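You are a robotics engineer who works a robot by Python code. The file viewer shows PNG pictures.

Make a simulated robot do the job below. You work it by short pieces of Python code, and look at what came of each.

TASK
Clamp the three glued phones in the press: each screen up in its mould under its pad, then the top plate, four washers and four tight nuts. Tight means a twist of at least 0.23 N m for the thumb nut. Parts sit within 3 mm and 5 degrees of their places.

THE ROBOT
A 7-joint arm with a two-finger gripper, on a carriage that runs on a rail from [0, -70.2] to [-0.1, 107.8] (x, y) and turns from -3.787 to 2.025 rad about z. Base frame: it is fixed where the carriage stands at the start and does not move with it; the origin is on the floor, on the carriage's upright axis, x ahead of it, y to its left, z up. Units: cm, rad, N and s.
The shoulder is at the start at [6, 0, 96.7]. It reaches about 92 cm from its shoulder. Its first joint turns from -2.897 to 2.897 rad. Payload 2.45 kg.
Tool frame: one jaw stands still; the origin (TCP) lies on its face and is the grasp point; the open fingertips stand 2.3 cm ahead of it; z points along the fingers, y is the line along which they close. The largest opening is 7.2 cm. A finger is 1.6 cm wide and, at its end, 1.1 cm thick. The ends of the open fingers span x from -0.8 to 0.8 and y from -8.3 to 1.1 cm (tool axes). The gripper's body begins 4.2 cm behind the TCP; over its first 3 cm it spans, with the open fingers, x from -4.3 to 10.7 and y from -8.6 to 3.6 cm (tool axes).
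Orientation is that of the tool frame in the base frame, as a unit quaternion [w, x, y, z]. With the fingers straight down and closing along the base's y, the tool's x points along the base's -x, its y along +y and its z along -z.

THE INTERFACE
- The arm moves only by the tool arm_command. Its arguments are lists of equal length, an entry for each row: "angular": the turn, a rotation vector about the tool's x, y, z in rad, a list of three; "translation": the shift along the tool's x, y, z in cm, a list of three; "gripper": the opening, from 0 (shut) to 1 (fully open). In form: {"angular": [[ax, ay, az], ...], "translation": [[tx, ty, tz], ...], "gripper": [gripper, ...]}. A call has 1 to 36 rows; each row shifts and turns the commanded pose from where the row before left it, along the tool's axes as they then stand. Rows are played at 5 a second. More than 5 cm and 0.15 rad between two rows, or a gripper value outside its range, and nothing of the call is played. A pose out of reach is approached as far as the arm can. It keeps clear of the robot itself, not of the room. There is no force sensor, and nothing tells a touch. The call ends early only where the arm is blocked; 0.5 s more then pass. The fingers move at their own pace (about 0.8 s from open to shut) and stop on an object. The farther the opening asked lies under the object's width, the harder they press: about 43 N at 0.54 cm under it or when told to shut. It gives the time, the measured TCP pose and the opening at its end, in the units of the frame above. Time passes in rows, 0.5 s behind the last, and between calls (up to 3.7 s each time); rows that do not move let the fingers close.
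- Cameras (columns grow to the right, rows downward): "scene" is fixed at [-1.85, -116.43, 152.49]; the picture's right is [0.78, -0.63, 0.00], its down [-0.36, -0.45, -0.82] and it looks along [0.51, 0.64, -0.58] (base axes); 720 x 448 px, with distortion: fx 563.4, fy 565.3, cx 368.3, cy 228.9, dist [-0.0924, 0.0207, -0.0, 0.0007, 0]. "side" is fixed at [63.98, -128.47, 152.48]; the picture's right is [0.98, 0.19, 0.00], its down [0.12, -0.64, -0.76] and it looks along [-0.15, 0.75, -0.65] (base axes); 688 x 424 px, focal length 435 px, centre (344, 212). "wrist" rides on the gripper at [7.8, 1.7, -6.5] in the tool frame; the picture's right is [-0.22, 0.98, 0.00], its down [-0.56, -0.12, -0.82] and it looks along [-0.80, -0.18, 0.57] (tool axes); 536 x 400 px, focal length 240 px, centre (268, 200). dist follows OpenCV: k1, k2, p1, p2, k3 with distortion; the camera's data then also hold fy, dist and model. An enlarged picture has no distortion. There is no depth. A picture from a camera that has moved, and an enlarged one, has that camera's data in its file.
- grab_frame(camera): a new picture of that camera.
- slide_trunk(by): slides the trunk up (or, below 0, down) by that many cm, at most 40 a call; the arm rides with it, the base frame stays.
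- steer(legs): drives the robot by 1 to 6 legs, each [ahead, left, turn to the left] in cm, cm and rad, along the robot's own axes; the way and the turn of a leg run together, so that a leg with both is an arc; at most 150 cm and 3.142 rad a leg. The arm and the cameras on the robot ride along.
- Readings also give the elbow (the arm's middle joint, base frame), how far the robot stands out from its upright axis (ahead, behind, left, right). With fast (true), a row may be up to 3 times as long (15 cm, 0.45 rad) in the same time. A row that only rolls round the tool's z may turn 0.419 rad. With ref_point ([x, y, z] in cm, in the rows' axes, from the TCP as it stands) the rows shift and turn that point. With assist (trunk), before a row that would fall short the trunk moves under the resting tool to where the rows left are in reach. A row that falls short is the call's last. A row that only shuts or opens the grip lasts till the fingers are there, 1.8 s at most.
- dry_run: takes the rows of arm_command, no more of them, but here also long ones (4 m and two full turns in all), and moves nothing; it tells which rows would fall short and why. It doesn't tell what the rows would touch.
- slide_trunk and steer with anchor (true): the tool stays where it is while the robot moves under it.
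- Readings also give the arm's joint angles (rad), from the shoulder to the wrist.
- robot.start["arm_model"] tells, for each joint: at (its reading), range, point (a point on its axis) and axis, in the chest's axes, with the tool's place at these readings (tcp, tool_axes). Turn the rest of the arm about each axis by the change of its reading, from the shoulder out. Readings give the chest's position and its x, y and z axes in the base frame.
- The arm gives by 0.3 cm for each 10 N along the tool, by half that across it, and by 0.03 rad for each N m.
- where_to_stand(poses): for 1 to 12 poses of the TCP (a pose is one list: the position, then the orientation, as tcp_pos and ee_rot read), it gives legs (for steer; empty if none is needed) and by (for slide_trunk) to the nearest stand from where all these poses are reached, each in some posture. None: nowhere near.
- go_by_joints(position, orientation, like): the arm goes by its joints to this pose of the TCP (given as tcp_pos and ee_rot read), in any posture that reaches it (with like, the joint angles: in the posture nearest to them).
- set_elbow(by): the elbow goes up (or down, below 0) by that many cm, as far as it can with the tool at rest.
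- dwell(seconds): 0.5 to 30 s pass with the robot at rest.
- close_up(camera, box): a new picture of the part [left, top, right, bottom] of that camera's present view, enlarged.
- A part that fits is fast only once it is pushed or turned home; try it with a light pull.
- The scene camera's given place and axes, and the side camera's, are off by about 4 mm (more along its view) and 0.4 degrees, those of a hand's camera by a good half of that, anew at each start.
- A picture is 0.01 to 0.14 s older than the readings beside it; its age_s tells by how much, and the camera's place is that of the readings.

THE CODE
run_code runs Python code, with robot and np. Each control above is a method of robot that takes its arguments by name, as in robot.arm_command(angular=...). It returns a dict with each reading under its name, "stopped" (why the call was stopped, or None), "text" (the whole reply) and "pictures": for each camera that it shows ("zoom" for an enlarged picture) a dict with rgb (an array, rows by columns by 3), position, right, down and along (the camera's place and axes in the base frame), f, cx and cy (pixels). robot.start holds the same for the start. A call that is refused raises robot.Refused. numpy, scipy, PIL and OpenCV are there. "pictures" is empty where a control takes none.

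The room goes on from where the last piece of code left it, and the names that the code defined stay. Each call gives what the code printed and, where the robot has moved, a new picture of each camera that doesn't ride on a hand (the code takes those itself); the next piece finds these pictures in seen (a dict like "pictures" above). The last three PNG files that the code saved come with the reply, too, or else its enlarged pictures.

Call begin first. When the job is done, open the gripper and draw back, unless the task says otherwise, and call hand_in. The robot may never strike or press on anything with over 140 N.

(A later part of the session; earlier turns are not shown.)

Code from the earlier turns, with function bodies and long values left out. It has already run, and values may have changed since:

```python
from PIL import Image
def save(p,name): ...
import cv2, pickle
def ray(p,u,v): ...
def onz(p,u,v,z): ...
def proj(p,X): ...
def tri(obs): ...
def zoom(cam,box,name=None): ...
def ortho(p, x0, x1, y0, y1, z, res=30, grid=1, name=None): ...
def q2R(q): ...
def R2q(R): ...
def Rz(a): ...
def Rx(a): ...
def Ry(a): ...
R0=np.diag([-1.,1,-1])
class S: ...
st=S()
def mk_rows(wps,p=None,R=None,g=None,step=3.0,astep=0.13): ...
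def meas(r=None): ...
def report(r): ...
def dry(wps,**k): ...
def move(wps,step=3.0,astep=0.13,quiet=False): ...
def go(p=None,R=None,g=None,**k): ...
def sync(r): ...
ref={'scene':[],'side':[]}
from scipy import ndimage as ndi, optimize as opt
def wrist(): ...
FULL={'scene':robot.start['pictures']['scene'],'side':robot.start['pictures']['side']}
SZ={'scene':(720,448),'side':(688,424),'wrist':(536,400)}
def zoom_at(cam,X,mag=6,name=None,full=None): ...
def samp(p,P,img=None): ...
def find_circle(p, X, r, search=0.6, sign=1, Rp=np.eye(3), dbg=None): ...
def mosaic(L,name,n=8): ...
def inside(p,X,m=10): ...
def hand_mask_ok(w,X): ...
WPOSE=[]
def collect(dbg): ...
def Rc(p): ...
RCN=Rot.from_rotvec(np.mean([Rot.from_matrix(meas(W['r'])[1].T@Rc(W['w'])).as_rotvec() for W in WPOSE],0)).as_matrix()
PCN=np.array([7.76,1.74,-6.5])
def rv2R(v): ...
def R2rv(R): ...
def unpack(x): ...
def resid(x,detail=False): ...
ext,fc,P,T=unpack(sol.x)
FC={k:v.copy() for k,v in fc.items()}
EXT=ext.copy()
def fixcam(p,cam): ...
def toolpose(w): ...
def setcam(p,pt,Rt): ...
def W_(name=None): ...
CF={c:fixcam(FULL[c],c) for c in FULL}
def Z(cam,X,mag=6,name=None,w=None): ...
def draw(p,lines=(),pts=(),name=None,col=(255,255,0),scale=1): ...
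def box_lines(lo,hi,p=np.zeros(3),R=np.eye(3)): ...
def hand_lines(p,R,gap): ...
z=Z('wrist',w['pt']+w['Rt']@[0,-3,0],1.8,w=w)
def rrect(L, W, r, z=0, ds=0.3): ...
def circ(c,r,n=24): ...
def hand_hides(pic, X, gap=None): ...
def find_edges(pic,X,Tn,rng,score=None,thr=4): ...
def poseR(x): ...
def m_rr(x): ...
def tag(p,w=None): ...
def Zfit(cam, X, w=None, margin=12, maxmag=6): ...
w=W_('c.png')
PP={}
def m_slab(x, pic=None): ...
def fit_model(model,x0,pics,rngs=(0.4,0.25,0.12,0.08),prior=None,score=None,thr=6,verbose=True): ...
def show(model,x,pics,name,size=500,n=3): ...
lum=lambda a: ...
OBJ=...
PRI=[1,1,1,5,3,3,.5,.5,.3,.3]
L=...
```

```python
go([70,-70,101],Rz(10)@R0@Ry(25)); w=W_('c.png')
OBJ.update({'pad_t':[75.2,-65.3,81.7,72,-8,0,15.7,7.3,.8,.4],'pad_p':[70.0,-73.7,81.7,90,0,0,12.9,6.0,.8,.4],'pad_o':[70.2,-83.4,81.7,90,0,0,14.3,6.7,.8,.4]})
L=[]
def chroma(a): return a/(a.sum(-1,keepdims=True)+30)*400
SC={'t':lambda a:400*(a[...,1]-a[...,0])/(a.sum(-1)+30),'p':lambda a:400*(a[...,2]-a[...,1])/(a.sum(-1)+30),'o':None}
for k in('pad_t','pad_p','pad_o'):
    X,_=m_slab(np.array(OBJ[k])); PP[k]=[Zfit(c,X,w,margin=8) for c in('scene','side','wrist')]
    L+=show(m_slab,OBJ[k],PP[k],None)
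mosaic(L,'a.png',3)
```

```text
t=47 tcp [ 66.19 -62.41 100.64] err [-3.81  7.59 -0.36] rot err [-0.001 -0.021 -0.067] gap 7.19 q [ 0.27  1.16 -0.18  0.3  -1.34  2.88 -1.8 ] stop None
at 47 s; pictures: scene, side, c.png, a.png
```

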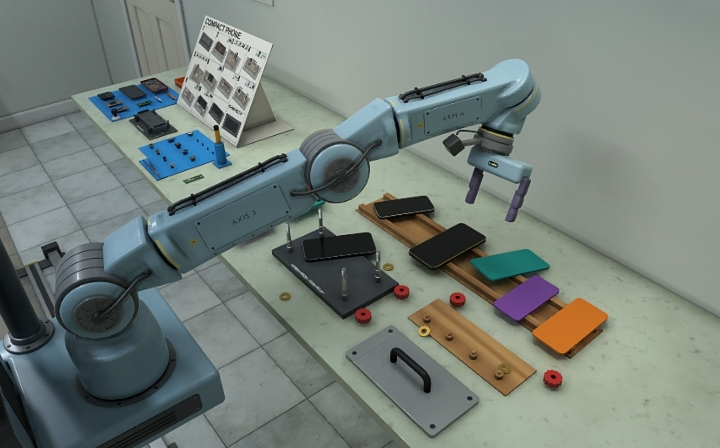

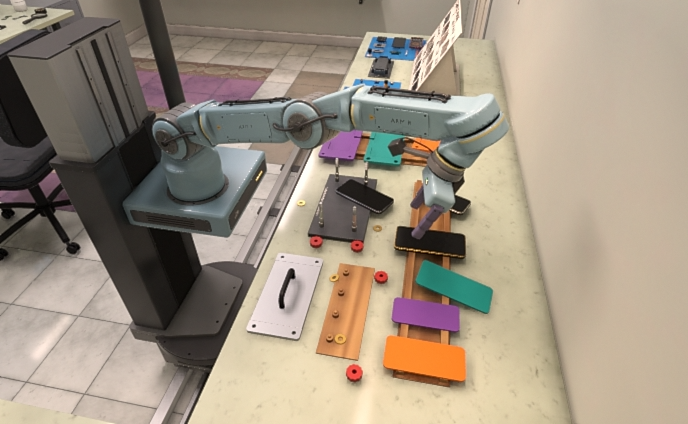

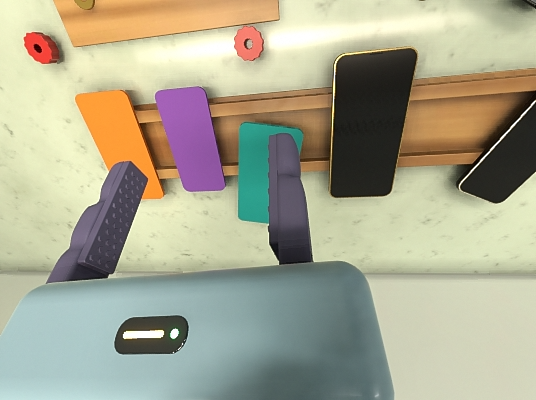

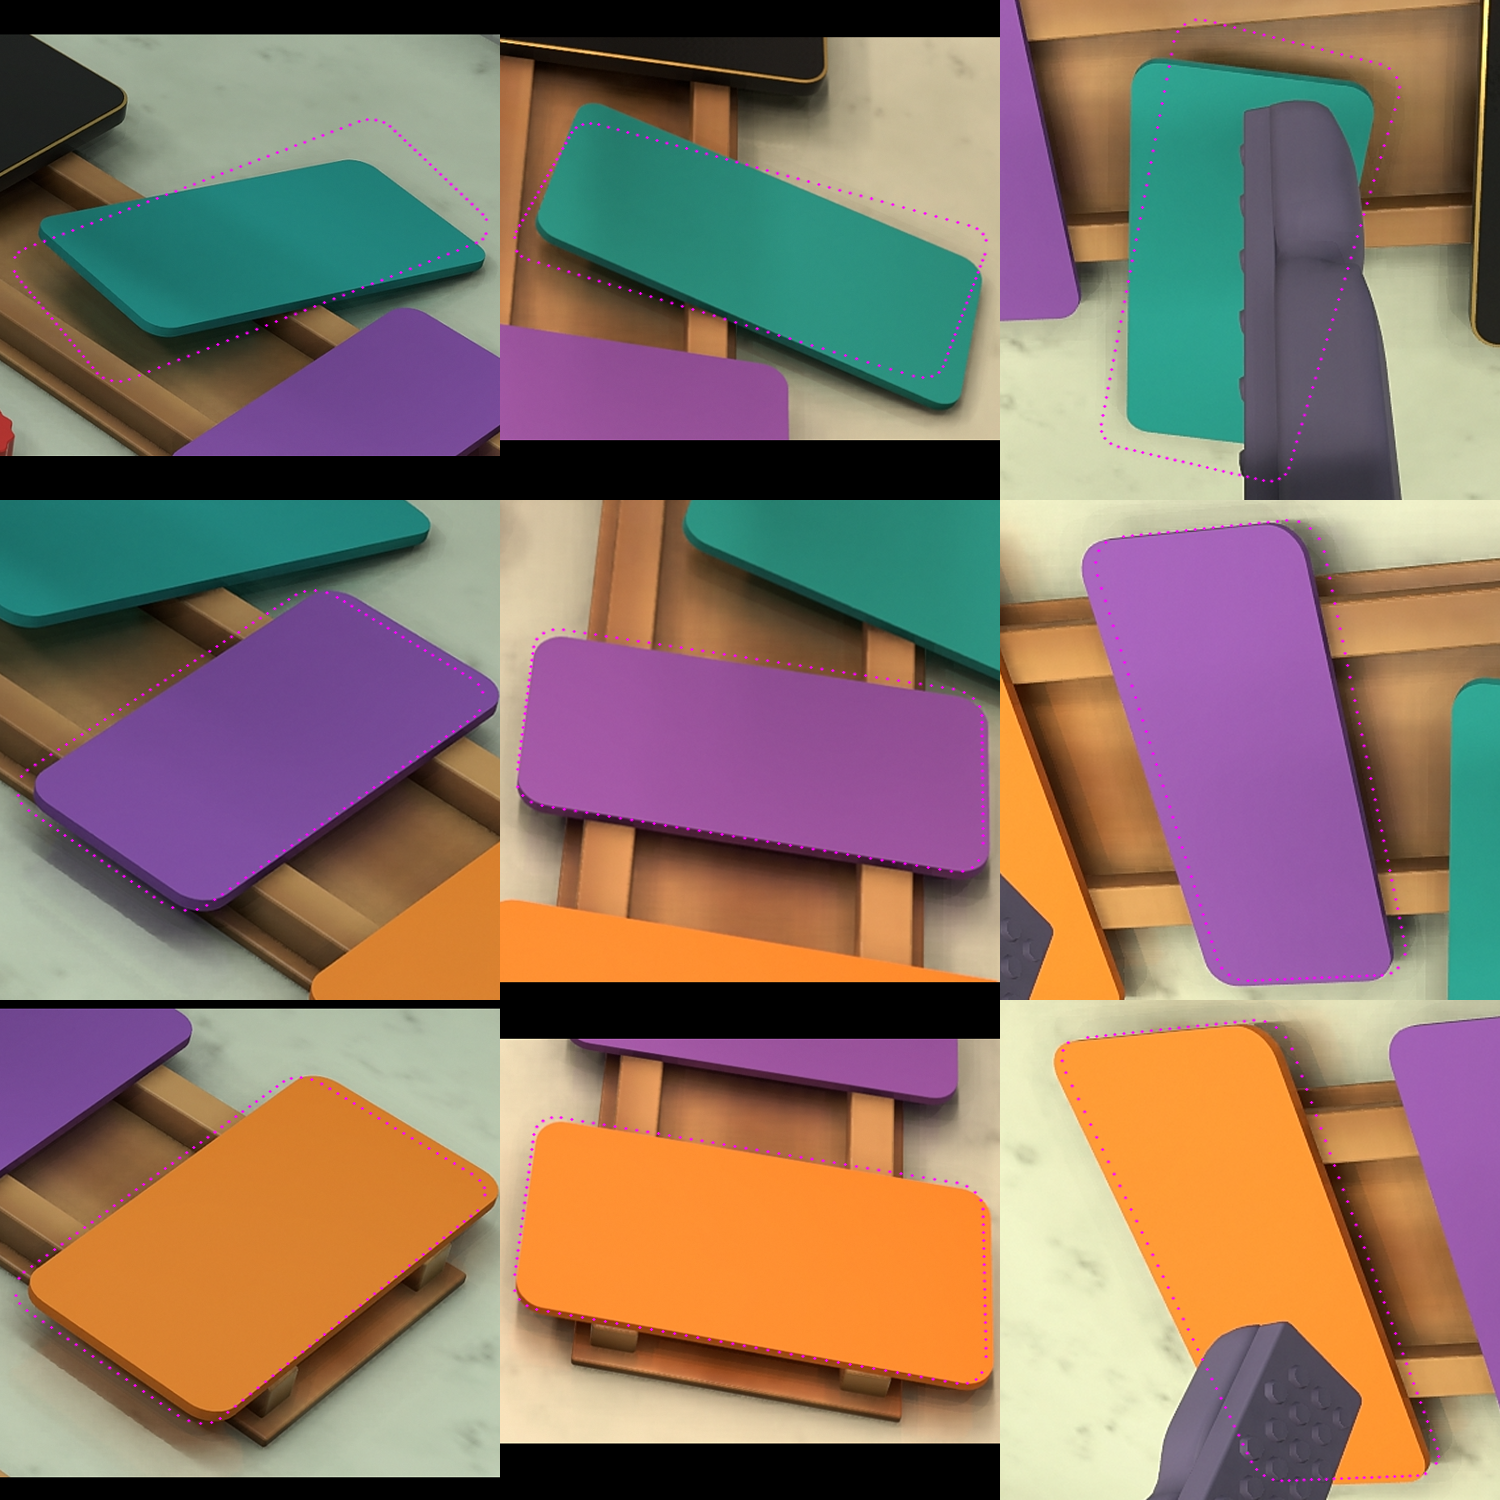

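```python
print(st.last['text'])
OBJ.update({'pad_t':[75.4,-65.6,82.0,76,10,0,15.7,7.3,.8,.4],'pad_p':[70.1,-74.05,81.8,90,0,0,12.9,6.0,.8,.4],'pad_o':[70.3,-83.65,81.8,90,0,0,14.3,6.7,.8,.4]})
L=[]
for k in('pad_t','pad_p','pad_o'):
    OBJ[k]=fit_model(m_slab,OBJ[k],PP[k],rngs=(.8,.6,.4,.3,.2,.12,.08),prior=[1,1,1,5,5,3,.5,.5,.3,.2],score=chroma if False else SC[k[-1]] or (lambda a:400*(a[...,0]-a[...,2])/(a.sum(-1)+30)))
    L+=show(m_slab,OBJ[k],PP[k],None)
mosaic(L,'a.png',3)
```

```text
clock: 46.8
tcp_pos: [66.19, -62.41, 100.64]
ee_rot: [-0.206, -0.052, 0.977, -0.013]
finger_gap: 7.19
joint angles: [0.271, 1.159, -0.182, 0.295, -1.342, 2.876, -1.803]
elbow: [42.93, -52.08, 109.66]
out of reach, approached as far as the arm can: row 6 (row 6: joint 6 at its end (1 is at the shoulder); short by 3.0 cm and 0.017 rad)
joints allow a turn about the tool's z of: [4.887, -1.396]
trunk travel left (down, up): [-45.0, 14.0]
robot x, y, heading: [0.03, -41.1, -0.003]
stands out: [79.1, 22.8, 169.8, 50.3]
chest position: [0.0, -40.94, 96.65]
chest axes: [[1.0, -0.003, 0.0001], [0.003, 1.0, 0.0], [-0.0001, 0.0, 1.0]]
fit [ 75.737 -65.618  81.724  78.193   9.889   0.896  15.797   7.127   0.941   0.465] n [124, 124, 68] med 0.0089
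fit [ 70.084 -74.061  81.796  90.062   0.055  -0.377  13.01    6.068   0.96    0.327] n [124, 124, 124] med 0.0099
fit [ 70.302 -83.635  81.907  89.742  -0.009  -0.491  14.444   6.588   0.942   0.201] n [123, 124, 92] med 0.0115
at 47 s; pictures: a.png
```

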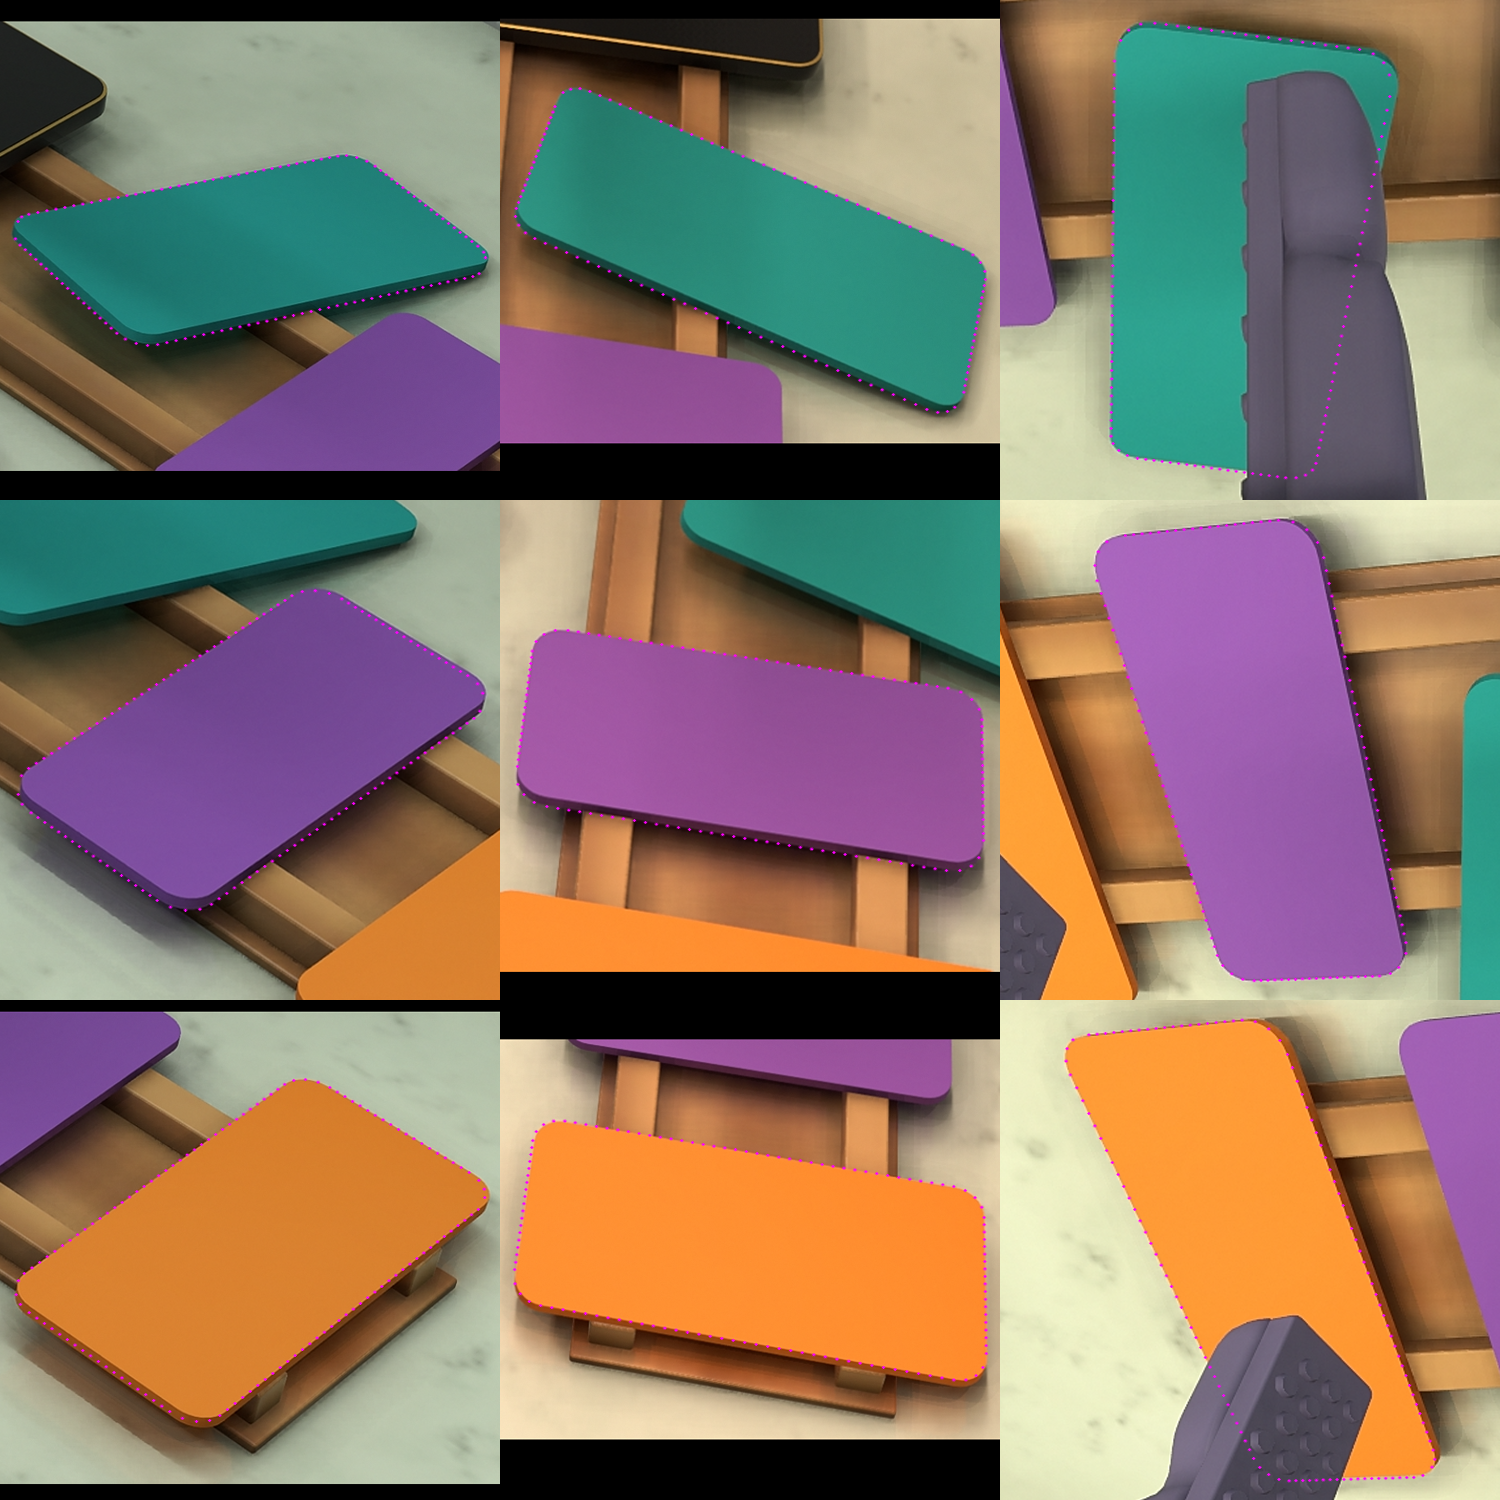

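```python
def move(wps,step=3.0,astep=0.13,quiet=False,check=True):
    A,T,G,poses=mk_rows(wps,step=step,astep=astep)
    for i in range(0,len(A),36):
        kw=dict(angular=A[i:i+36],translation=T[i:i+36],gripper=G[i:i+36])
        if check:
            d=robot.dry_run(**kw)
            if 'every row is in reach' not in d['text']: print('DRY:',d['text']); raise RuntimeError('not in reach')
        r=robot.arm_command(**kw)
        st.p,st.R,st.g=poses[min(i+36,len(A))-1]; st.last=r
        if r['stopped'] or 'out of reach' in r['text'] or 'blocked' in r['text']:
            print('STOPPED',r['text']); report(r); st.p,st.R=meas(r); raise RuntimeError('stopped')
    if not quiet: report(r)
    return r
sync(st.last)
go([50,-50,102],R0@Ry(10))
go([40,-44,99],R0@Ry(15)); w=W_()
PC=np.array([48.05,-43.1,81.2])
POST={'NW':PC+[-4,9.4,0],'NE':PC+[4,9.4,0],'SW':PC+[-4,-9.4,0],'SE':PC+[4,-9.4,0]}
zs=Z('scene',POST['SW']+[0,0,3.5],8); zd=Z('side',POST['SW']+[0,0,3.5],8)
zw=Zfit('wrist',np.array([POST['NW'],POST['NW']+[0,0,7.3]]),w)
def ticks(p,X): return [np.array([X*[1,1,0]+[0,0,z]+p['right']*a for a in(0.8,1.5 if z%1==0 else 1.1)]) for z in np.arange(80,89.1,0.5)]
draw(zs,ticks(zs,POST['SW']),name='a.png',scale=1.6); draw(zd,ticks(zd,POST['SW']),name='b.png',scale=1.6); draw(zw,name='c.png',scale=1.6)
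```

```text
t=47 tcp [ 66.19 -62.41 100.64] err [0. 0. 0.] rot err [0. 0. 0.] gap 7.19 q [ 0.27  1.16 -0.18  0.3  -1.34  2.88 -1.8 ] stop None
t=49 tcp [ 49.76 -50.04 101.88] err [-0.24 -0.04 -0.12] rot err [ 0.002 -0.002  0.002] gap 7.19 q [ 0.27  0.36  0.11  1.75 -0.48  1.42 -0.55] stop None
t=50 tcp [ 39.75 -43.97  98.83] err [-0.25  0.03 -0.17] rot err [-0.002 -0.001 -0.002] gap 7.19 q [ 0.2   0.21  0.14  2.11 -0.41  1.28 -0.39] stop None
at 50 s; pictures: scene, side, a.png, b.png, c.png
```

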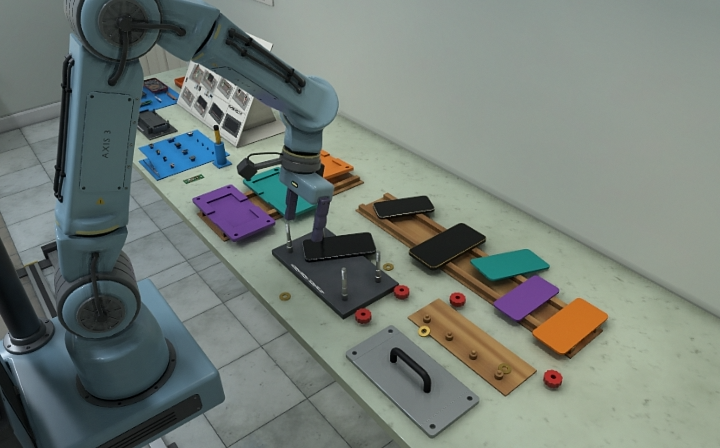

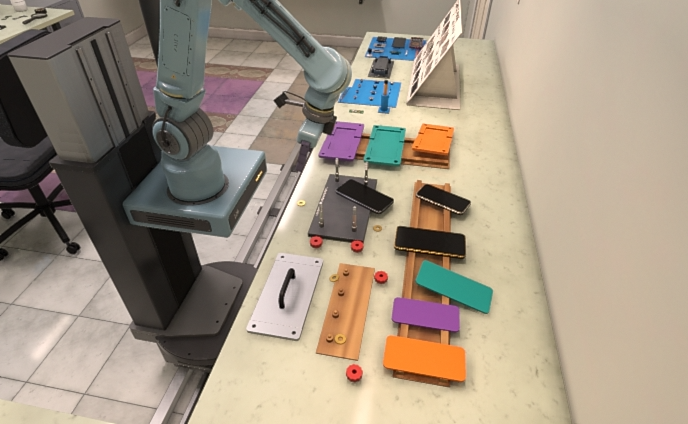

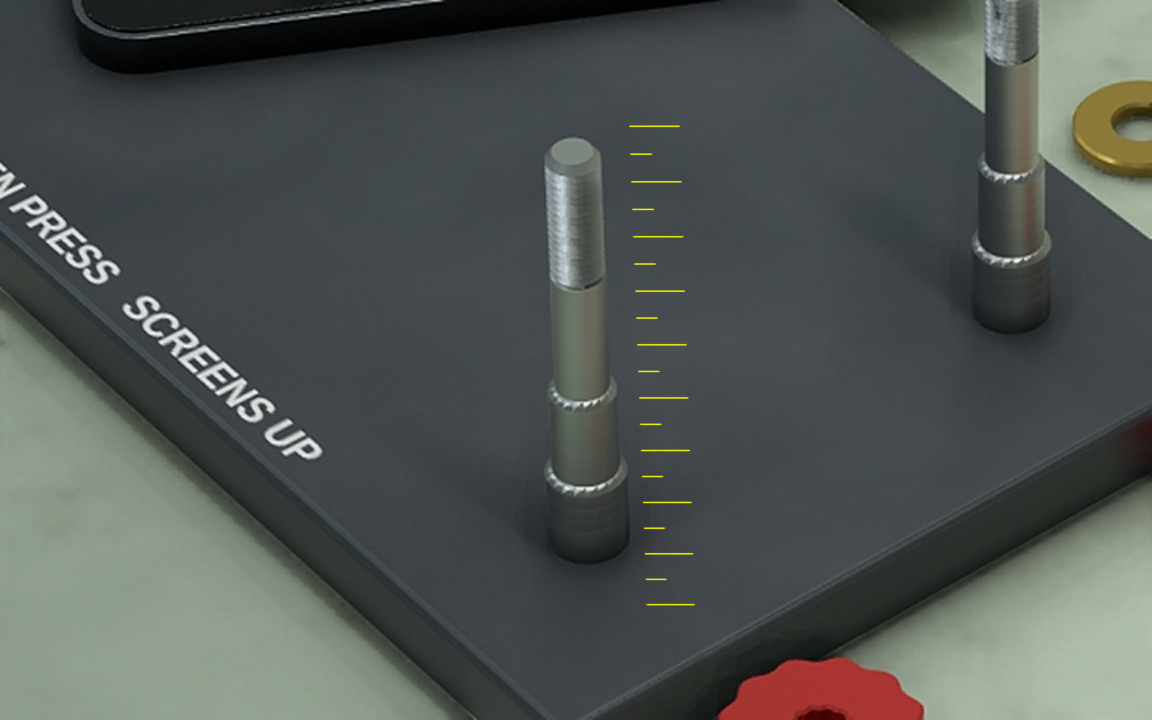

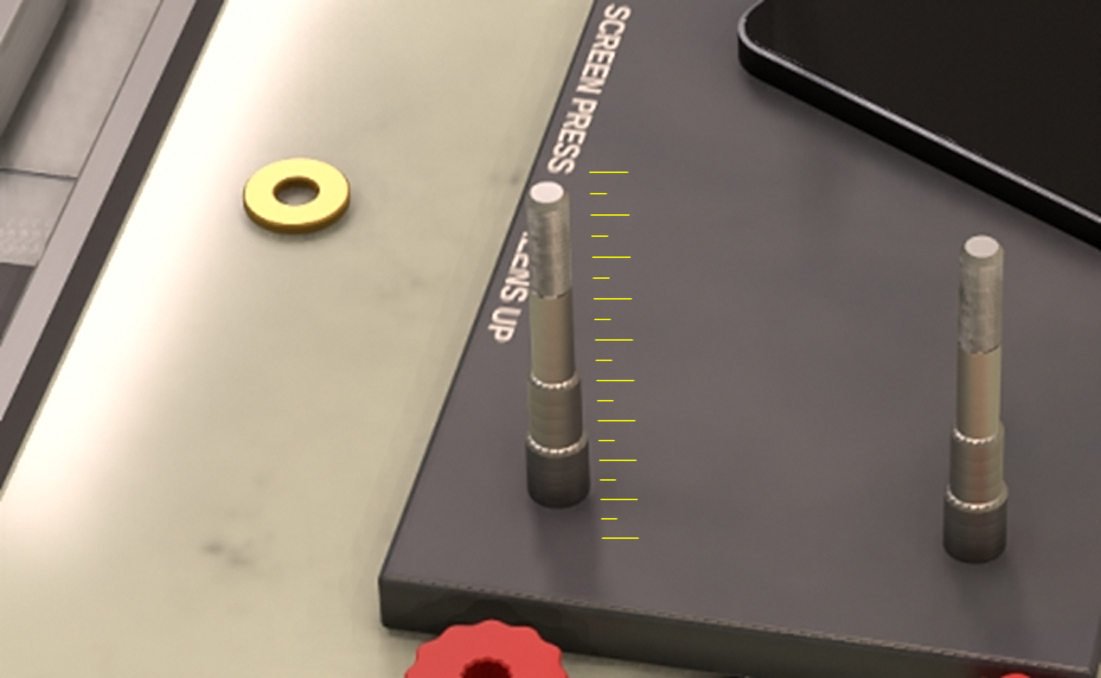

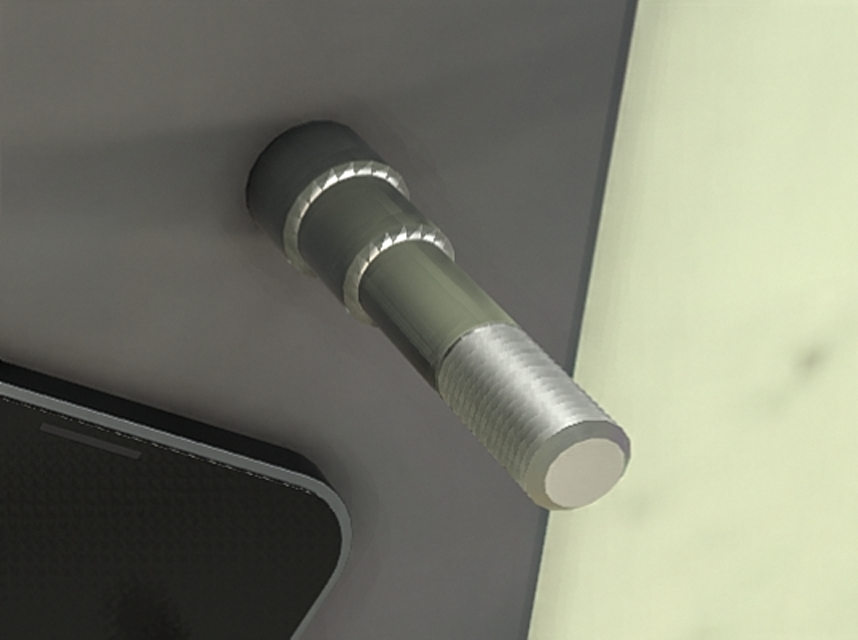

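```python
def px_circle(p,X,r,search=0.4,sign=0,dbg=None,Rp=np.eye(3)):
    Y,rr,sc,rms=find_circle(p,np.array(X,float),r,search=search,sign=sign,dbg=dbg,Rp=Rp); u,v=proj(p,Y)[0]; return (p,u,v),Y,rr,sc
dbg=[]; PT={}
for k,X in POST.items():
    X=X*[1,1,0]+[0,0,88.5]; obs=[]
    for c in('scene','side','wrist'):
        if c=='wrist' and not(inside(w,X) and hand_mask_ok(w,X)): continue
        p=Z(c,X,6,w=w); o,Y,rr,sc=px_circle(p,X,0.3,0.25,-1 if c!='scene' else 0,dbg); obs.append(o); print(k,c,Y,round(rr,3),round(sc,2))
    PT[k],e=tri(obs); print(k,PT[k],e)
mosaic(dbg,'a.png',6)
go([46,-17,97],R0@Ry(15)); w=W_('b.png')
def m_mould_lines(c,R,Lp,Wp,d):
    out=[]
    P,_=rrect(21.2,10.4,.6); out.append(np.vstack([P,P[:1]]))
    for z in(0,-d): out.append(np.array([[Wp/2,2,z],[Wp/2,Lp/2,z],[-Wp/2,Lp/2,z],[-Wp/2,2,z],[-5.2,2,z]])); out.append(-out[-1]*[1,1,-1])
    return [o@R.T+c for o in out]
ct=np.array([55.06,-13.04,82.32])
z1=Zfit('wrist',np.array([ct+[-5,-11,0],ct+[5,-5,0]]),w); z2=Zfit('side',np.array([ct+[-5,11,0],ct+[5,0,0]]),w)
im1=draw(z1,m_mould_lines(ct,np.eye(3),16.2,7.7,0.8),scale=1.5); im2=draw(z2,m_mould_lines(ct,np.eye(3),16.2,7.7,0.8),scale=1.5)
Image.fromarray(np.hstack([im1,im2[:600]])).save('c.png')
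```

```text
NW scene [ 44.082 -33.613  88.5  ] 0.297 0.53
NW side [ 44.04 -33.61  88.5 ] 0.326 0.99
NW wrist [ 43.989 -33.664  88.5  ] 0.299 0.38
NW [ 44.03  -33.656  88.522] [0.031, 0.017, 0.047]
NE scene [ 51.743 -33.395  88.5  ] 0.263 0.17
NE side [ 52.059 -33.615  88.5  ] 0.325 0.92
NE wrist [ 51.979 -33.677  88.5  ] 0.286 0.06
NE [ 51.925 -33.538  88.483] [0.233, 0.123, 0.149]
SW scene [ 44.077 -52.449  88.5  ] 0.3 0.9
SW side [ 44.043 -52.452  88.5  ] 0.317 0.99
SW wrist [ 44.45  -52.795  88.5  ] 0.305 0.04
SW [ 44.116 -52.622  88.705] [0.156, 0.05, 0.187]
SE scene [ 52.088 -52.397  88.5  ] 0.324 0.76
SE side [ 52.059 -52.455  88.5  ] 0.313 0.97
SE wrist [ 51.772 -52.4    88.5  ] 0.331 0.07
SE [ 52.005 -52.435  88.456] [0.097, 0.05, 0.142]
t=53 tcp [ 45.71 -17.14  97.01] err [-0.29 -0.14  0.01] rot err [-0.002  0.003 -0.002] gap 7.19 q [-0.28  0.5   0.3   1.73 -0.39  1.36  0.18] stop None
at 53 s; pictures: scene, side, a.png, b.png, c.png
```

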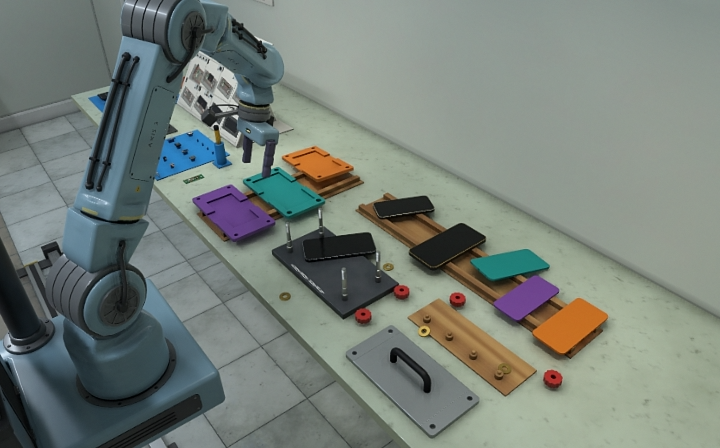

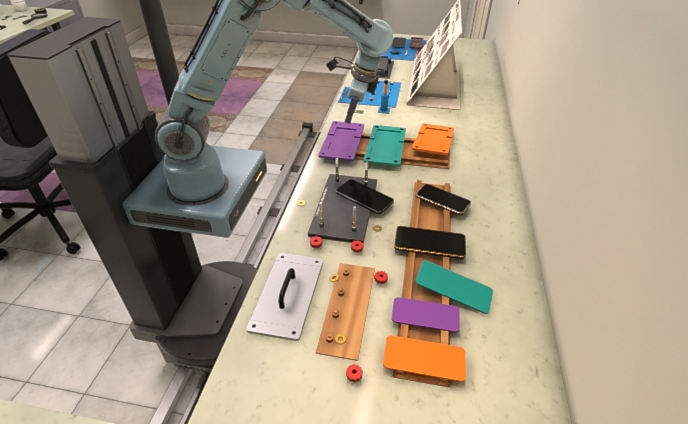

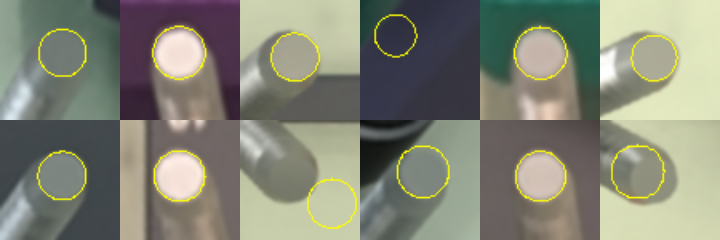

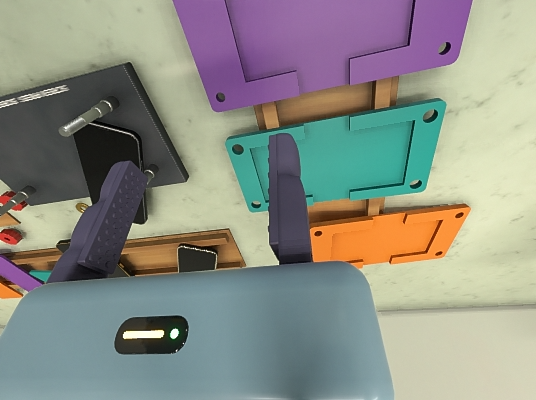

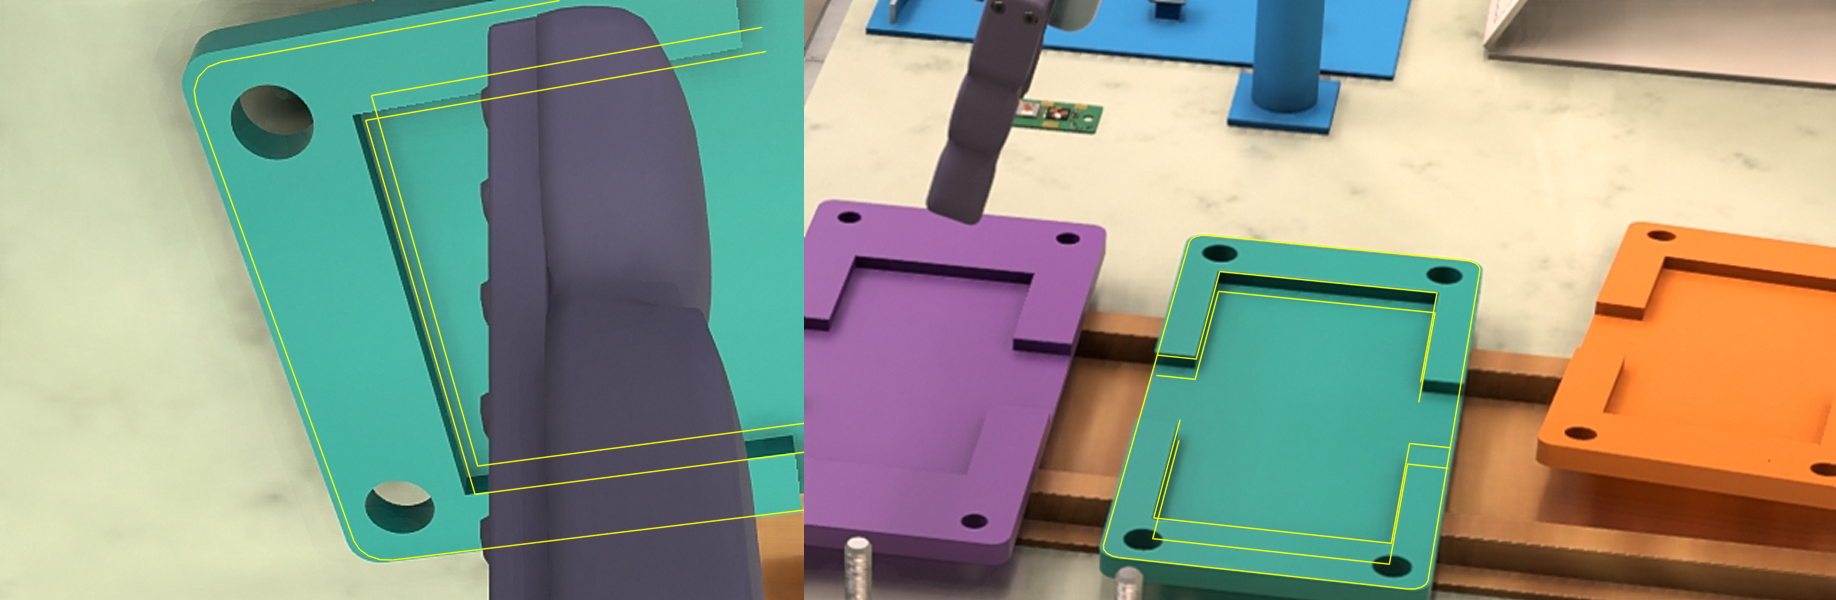

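```python
PC=np.array([48.055,-43.03,81.2]); POST={'NW':PC+[-4,9.4,0],'NE':PC+[4,9.4,0],'SW':PC+[-4,-9.4,0],'SE':PC+[4,-9.4,0]}
def now():
    return toolpose(wrist())
def trim(n=2,tol=0.06,rtol=0.003,quiet=False):
    # in free air: take out what is left between wanted and measured pose
    p,R=st.p.copy(),st.R.copy()
    for i in range(n):
        pm,Rm=now(); e=pm-p; er=R2rv(Rm@R.T)
        if np.linalg.norm(e)<tol and np.linalg.norm(er)<rtol: break
        move([(p-e,rv2R(-er)@R)],quiet=True,check=False); st.p,st.R=p.copy(),R.copy()
    pm,Rm=now()
    if not quiet: print('trim',i,'err',pm-p,'rot',R2rv(Rm@R.T))
def topR(yaw): return Rz(yaw)@R0
x=OBJ['mid']; Rg=topR(x[3]-90); ax=-poseR(x)[:,1]; ax[2]=0
pg=x[:3]+Rg[:,1]*3.595+ax*1.0; pg[2]=83.7; print(pg,Rg)
go([pg[0],pg[1],97],Rg); go([pg[0],pg[1],91.5]); trim()
w=W_('b.png')
X,_=m_slab(x); PP['mid']=[Zfit(c,X,w,margin=6) for c in('scene','side','wrist')]
x2=fit_model(m_slab,x,PP['mid'],rngs=(.3,.2,.12,.08),prior=PRI,score=lum); show(m_slab,x2,PP['mid'],'a.png')
```

```text
[ 55.067 -36.52   83.7  ] [[-0.885  0.465  0.   ]
 [ 0.465  0.885  0.   ]
 [ 0.     0.    -1.   ]]
t=55 tcp [ 54.79 -36.73  97.  ] err [-0.277 -0.21   0.   ] rot err [0.008 0.    0.006] gap 7.19 q [-0.03  0.44  0.07  1.78 -0.32  1.07  0.3 ] stop None
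t=56 tcp [ 54.65 -36.74  91.43] err [-0.417 -0.22  -0.07 ] rot err [ 0.008 -0.002  0.008] gap 7.19 q [-0.02  0.52  0.09  1.85 -0.29  0.9   0.37] stop None
trim 1 err [ 0.135 -0.003  0.024] rot [ 0.001  0.004 -0.   ]
fit [ 52.491 -39.286  82.116  62.289   0.018  -0.712  14.465   6.707   0.822   0.892] n [119, 112, 75] med 0.0072
at 57 s; pictures: scene, side, b.png, a.png
```

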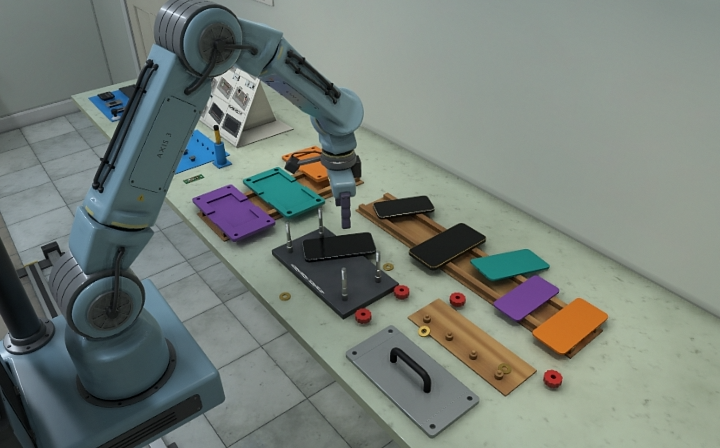

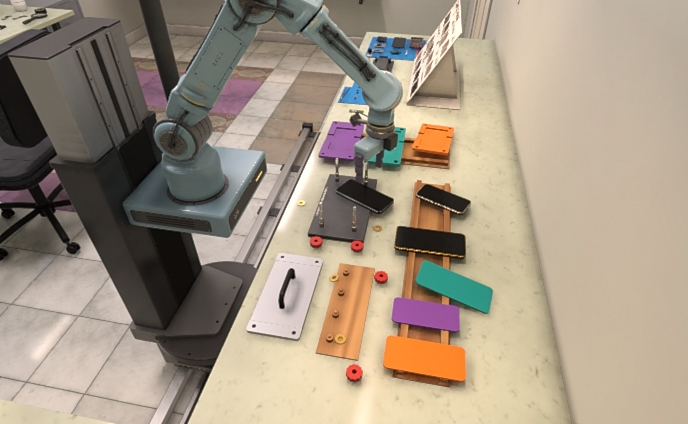

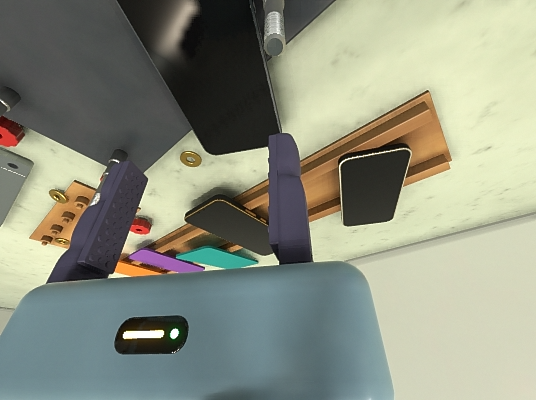

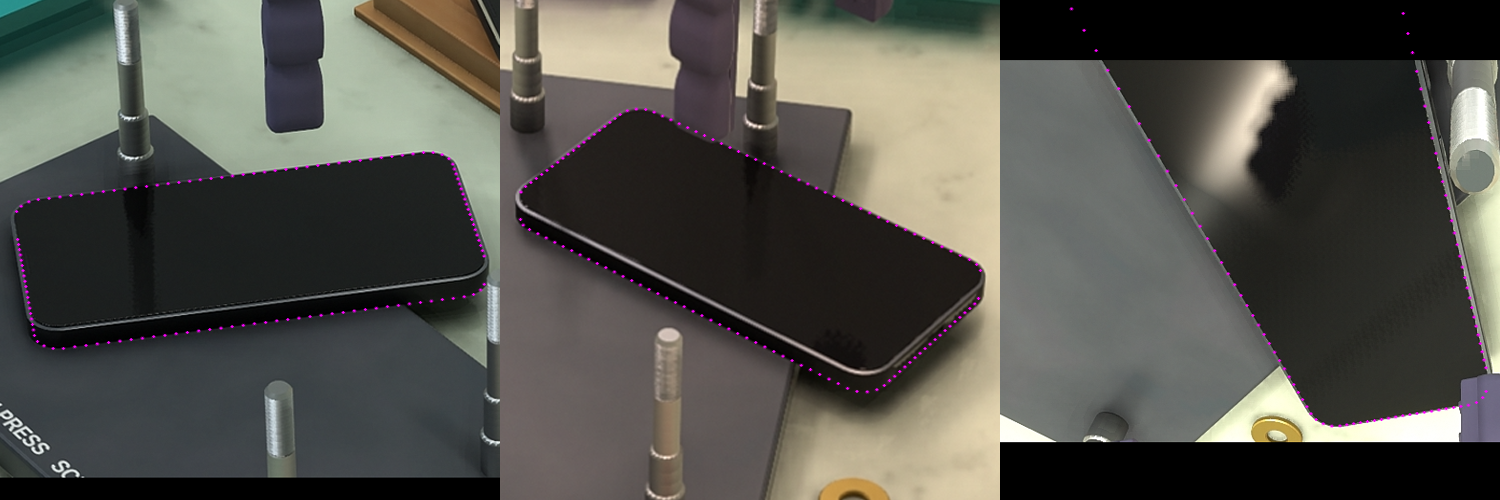

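```python
go([pg[0]-0.03,pg[1],84.9],step=1.5); trim()
w=W_(); pt,Rt=w['pt'],w['Rt']
z=Zfit('wrist',np.array([pt+Rt@[0,1.5,2.5],pt+Rt@[0,-8.5,2.5],pt+Rt@[3,-3,2.5]]),w)
def foot(pt,Rt,gap,z):
    out=[]
    for y0,y1 in((0,1.1),(-gap,-gap-1.1)):
        c=np.array([[-.8,y0,2.3],[.8,y0,2.3],[.8,y1,2.3],[-.8,y1,2.3],[-.8,y0,2.3]])@Rt.T+pt; c[:,2]=z; out.append(c)
    return out
draw(z,foot(pt,Rt,7.19,82.1),name='a.png',scale=2)
z=Z('scene',pt+Rt@[0,-3.6,0],5); draw(z,foot(pt,Rt,7.19,82.1),name='b.png',scale=1.5)
```

```text
t=58 tcp [ 55.3  -36.41  84.96] err [0.263 0.11  0.06 ] rot err [ 0.001  0.006 -0.001] gap 7.19 q [-0.04  0.64  0.07  1.87 -0.26  0.74  0.44] stop None
trim 1 err [ 0.017  0.061 -0.031] rot [ 0.    -0.001 -0.002]
at 60 s; pictures: scene, side, a.png, b.png
```

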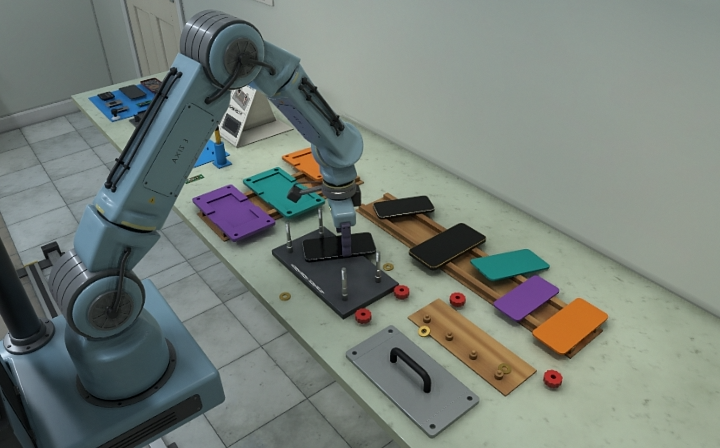

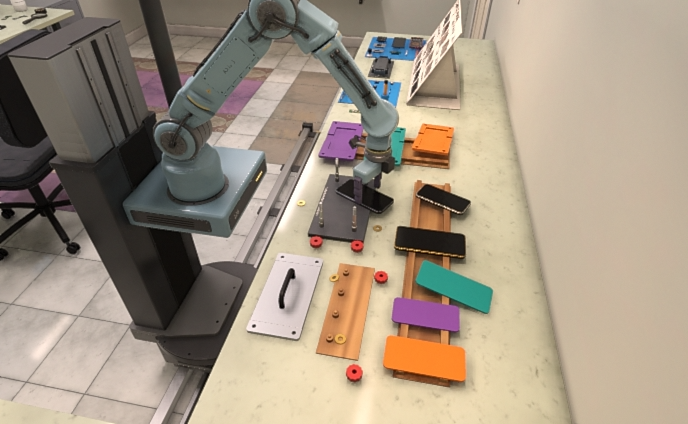

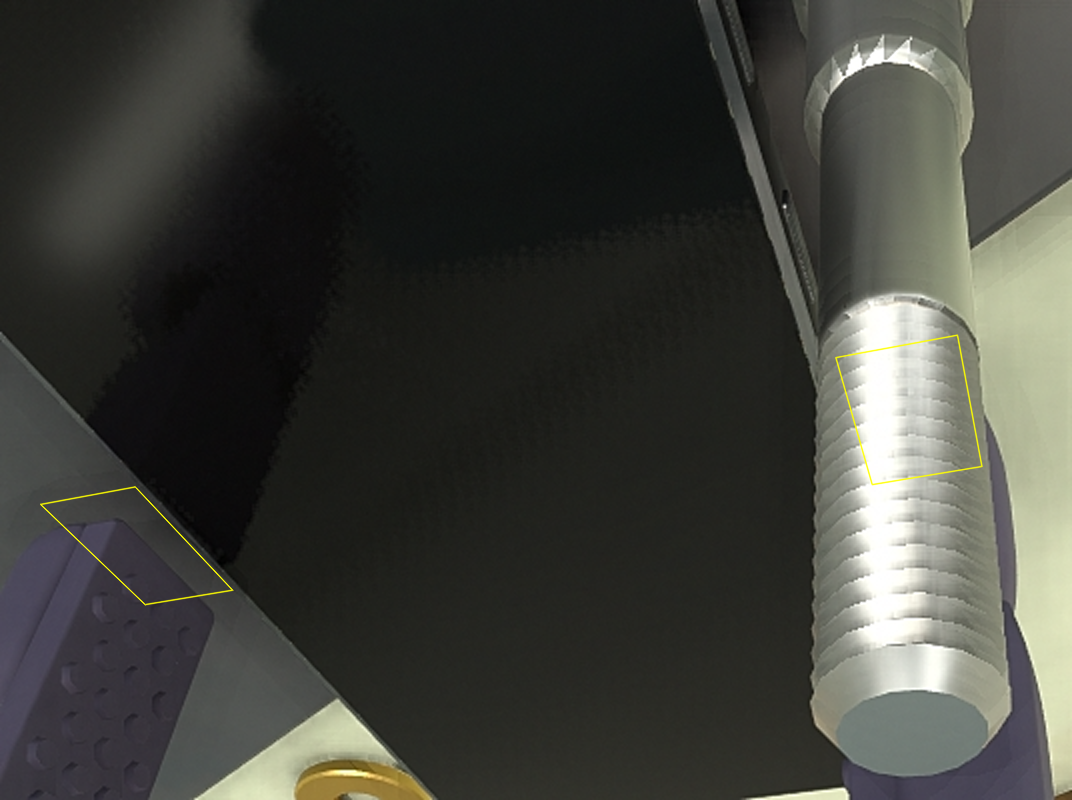

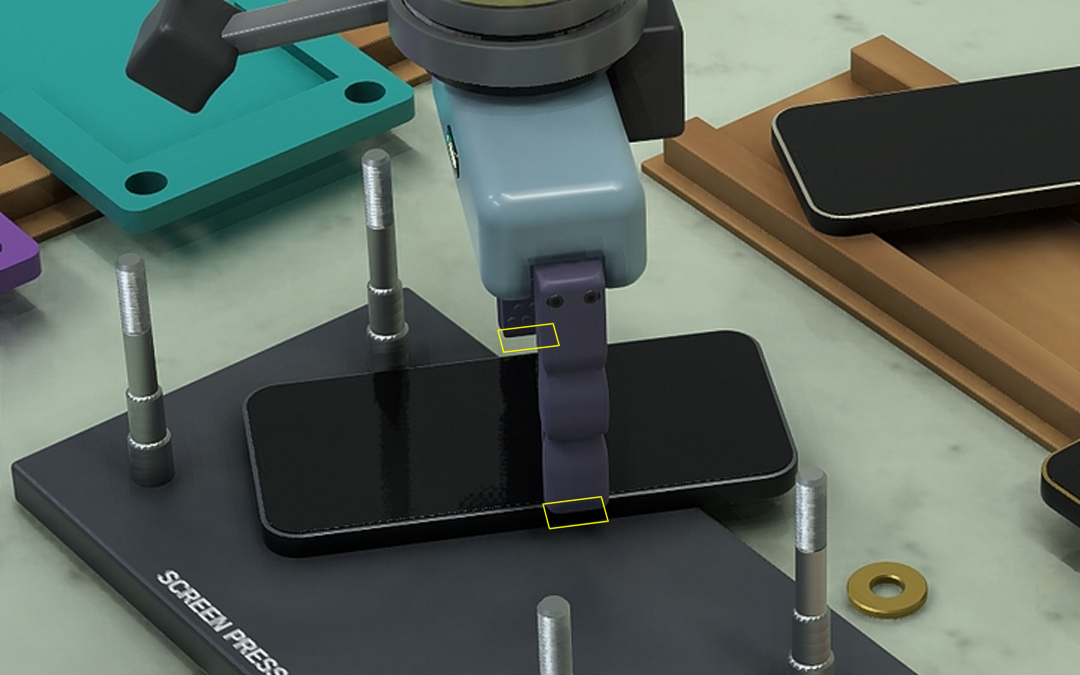

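```python
def grip(cm,**k): return move([(None,None,float(np.clip(cm/7.2,0,1)))],check=False,**k)
go(st.p+[-0.03,-0.06,-1.15],step=0.5)
grip(6.4)
go(st.p+[0,0,1.5],step=0.5)
w=W_('a.png'); Z('scene',w['pt']+w['Rt']@[0,-3.6,0],4,name='b.png')
```

```text
t=61 tcp [ 54.97 -36.56  83.87] err [-0.037  0.02   0.12 ] rot err [ 0.     0.    -0.003] gap 7.19 q [-0.04  0.65  0.07  1.89 -0.25  0.7   0.45] stop None
t=62 tcp [ 54.96 -36.58  83.89] err [-0.047  0.     0.14 ] rot err [ 0.001 -0.002 -0.003] gap 7.03 q [-0.04  0.65  0.07  1.89 -0.25  0.7   0.45] stop None
t=62 tcp [ 54.97 -36.62  85.41] err [-0.037 -0.04   0.16 ] rot err [ 0.001 -0.002 -0.003] gap 7.03 q [-0.04  0.63  0.07  1.88 -0.26  0.74  0.44] stop None
at 62 s; pictures: scene, side, a.png, b.png
```

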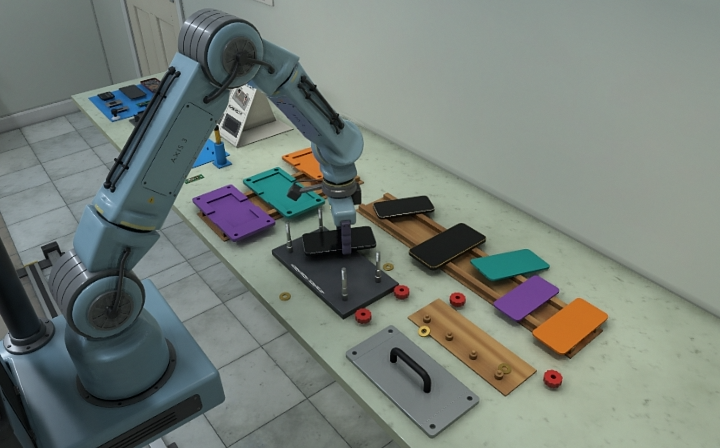

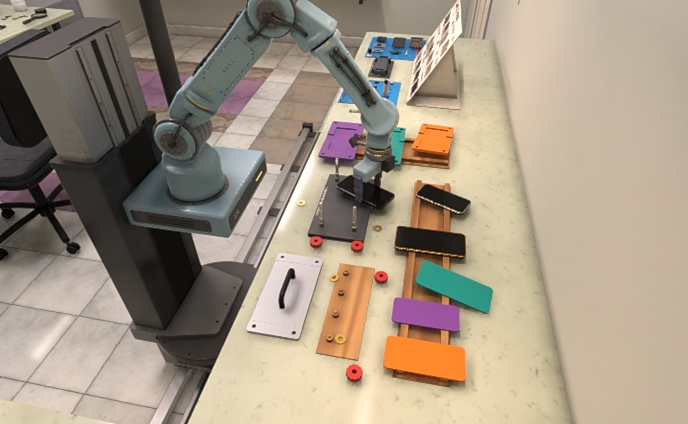

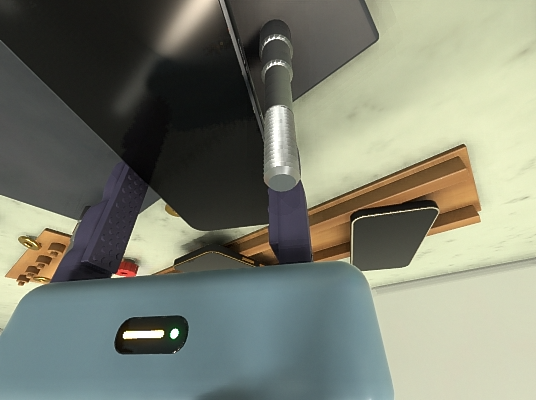

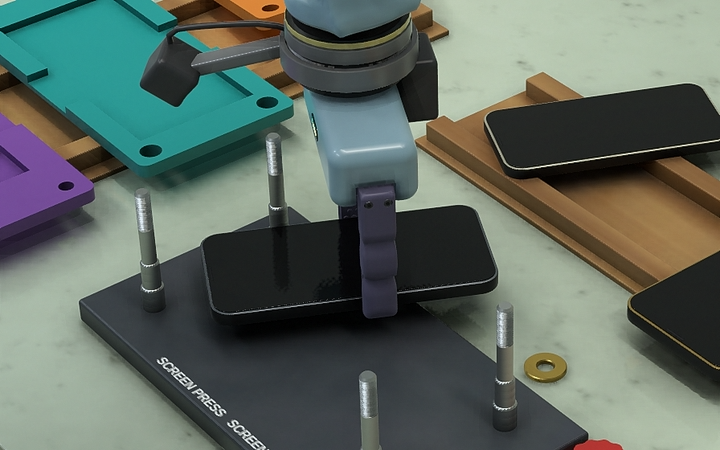

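```python
print(onz(CF['side'],330,420,80),onz(CF['side'],185,422,80),onz(CF['side'],300,160,80))
go(st.p+[0,0,11],step=2)
move([([50,-60,96],topR(-30)),([47.5,-89.5,92],topR(-10))],step=2.5)
go([47.5,-89.5,85.0],step=2); trim()
w=W_('a.png'); Z('side',w['pt']+w['Rt']@[0,-3.6,0],4,name='b.png')
```

```text
[ 55.809 -97.033  80.   ] [  32.591 -101.849   80.   ] [ 30.703 -23.743  80.   ]
t=64 tcp [ 55.03 -36.78  96.11] err [ 0.023 -0.2   -0.14 ] rot err [ 0.001 -0.002 -0.003] gap 7.03 q [-0.04  0.45  0.07  1.78 -0.32  1.05  0.32] stop None
t=69 tcp [ 47.29 -89.5   91.9 ] err [-0.21 -0.   -0.1 ] rot err [ 0.004 -0.002 -0.002] gap 7.03 q [ 0.9   0.85  0.06  1.18 -0.41  1.32 -1.04] stop None
t=70 tcp [ 47.23 -89.52  85.06] err [-0.27 -0.02  0.06] rot err [ 0.004 -0.002 -0.002] gap 7.03 q [ 0.9   0.92  0.06  1.24 -0.36  1.15 -0.97] stop None
trim 1 err [0.084 0.154 0.04 ] rot [0.001 0.001 0.008]
at 71 s; pictures: scene, side, a.png, b.png
```

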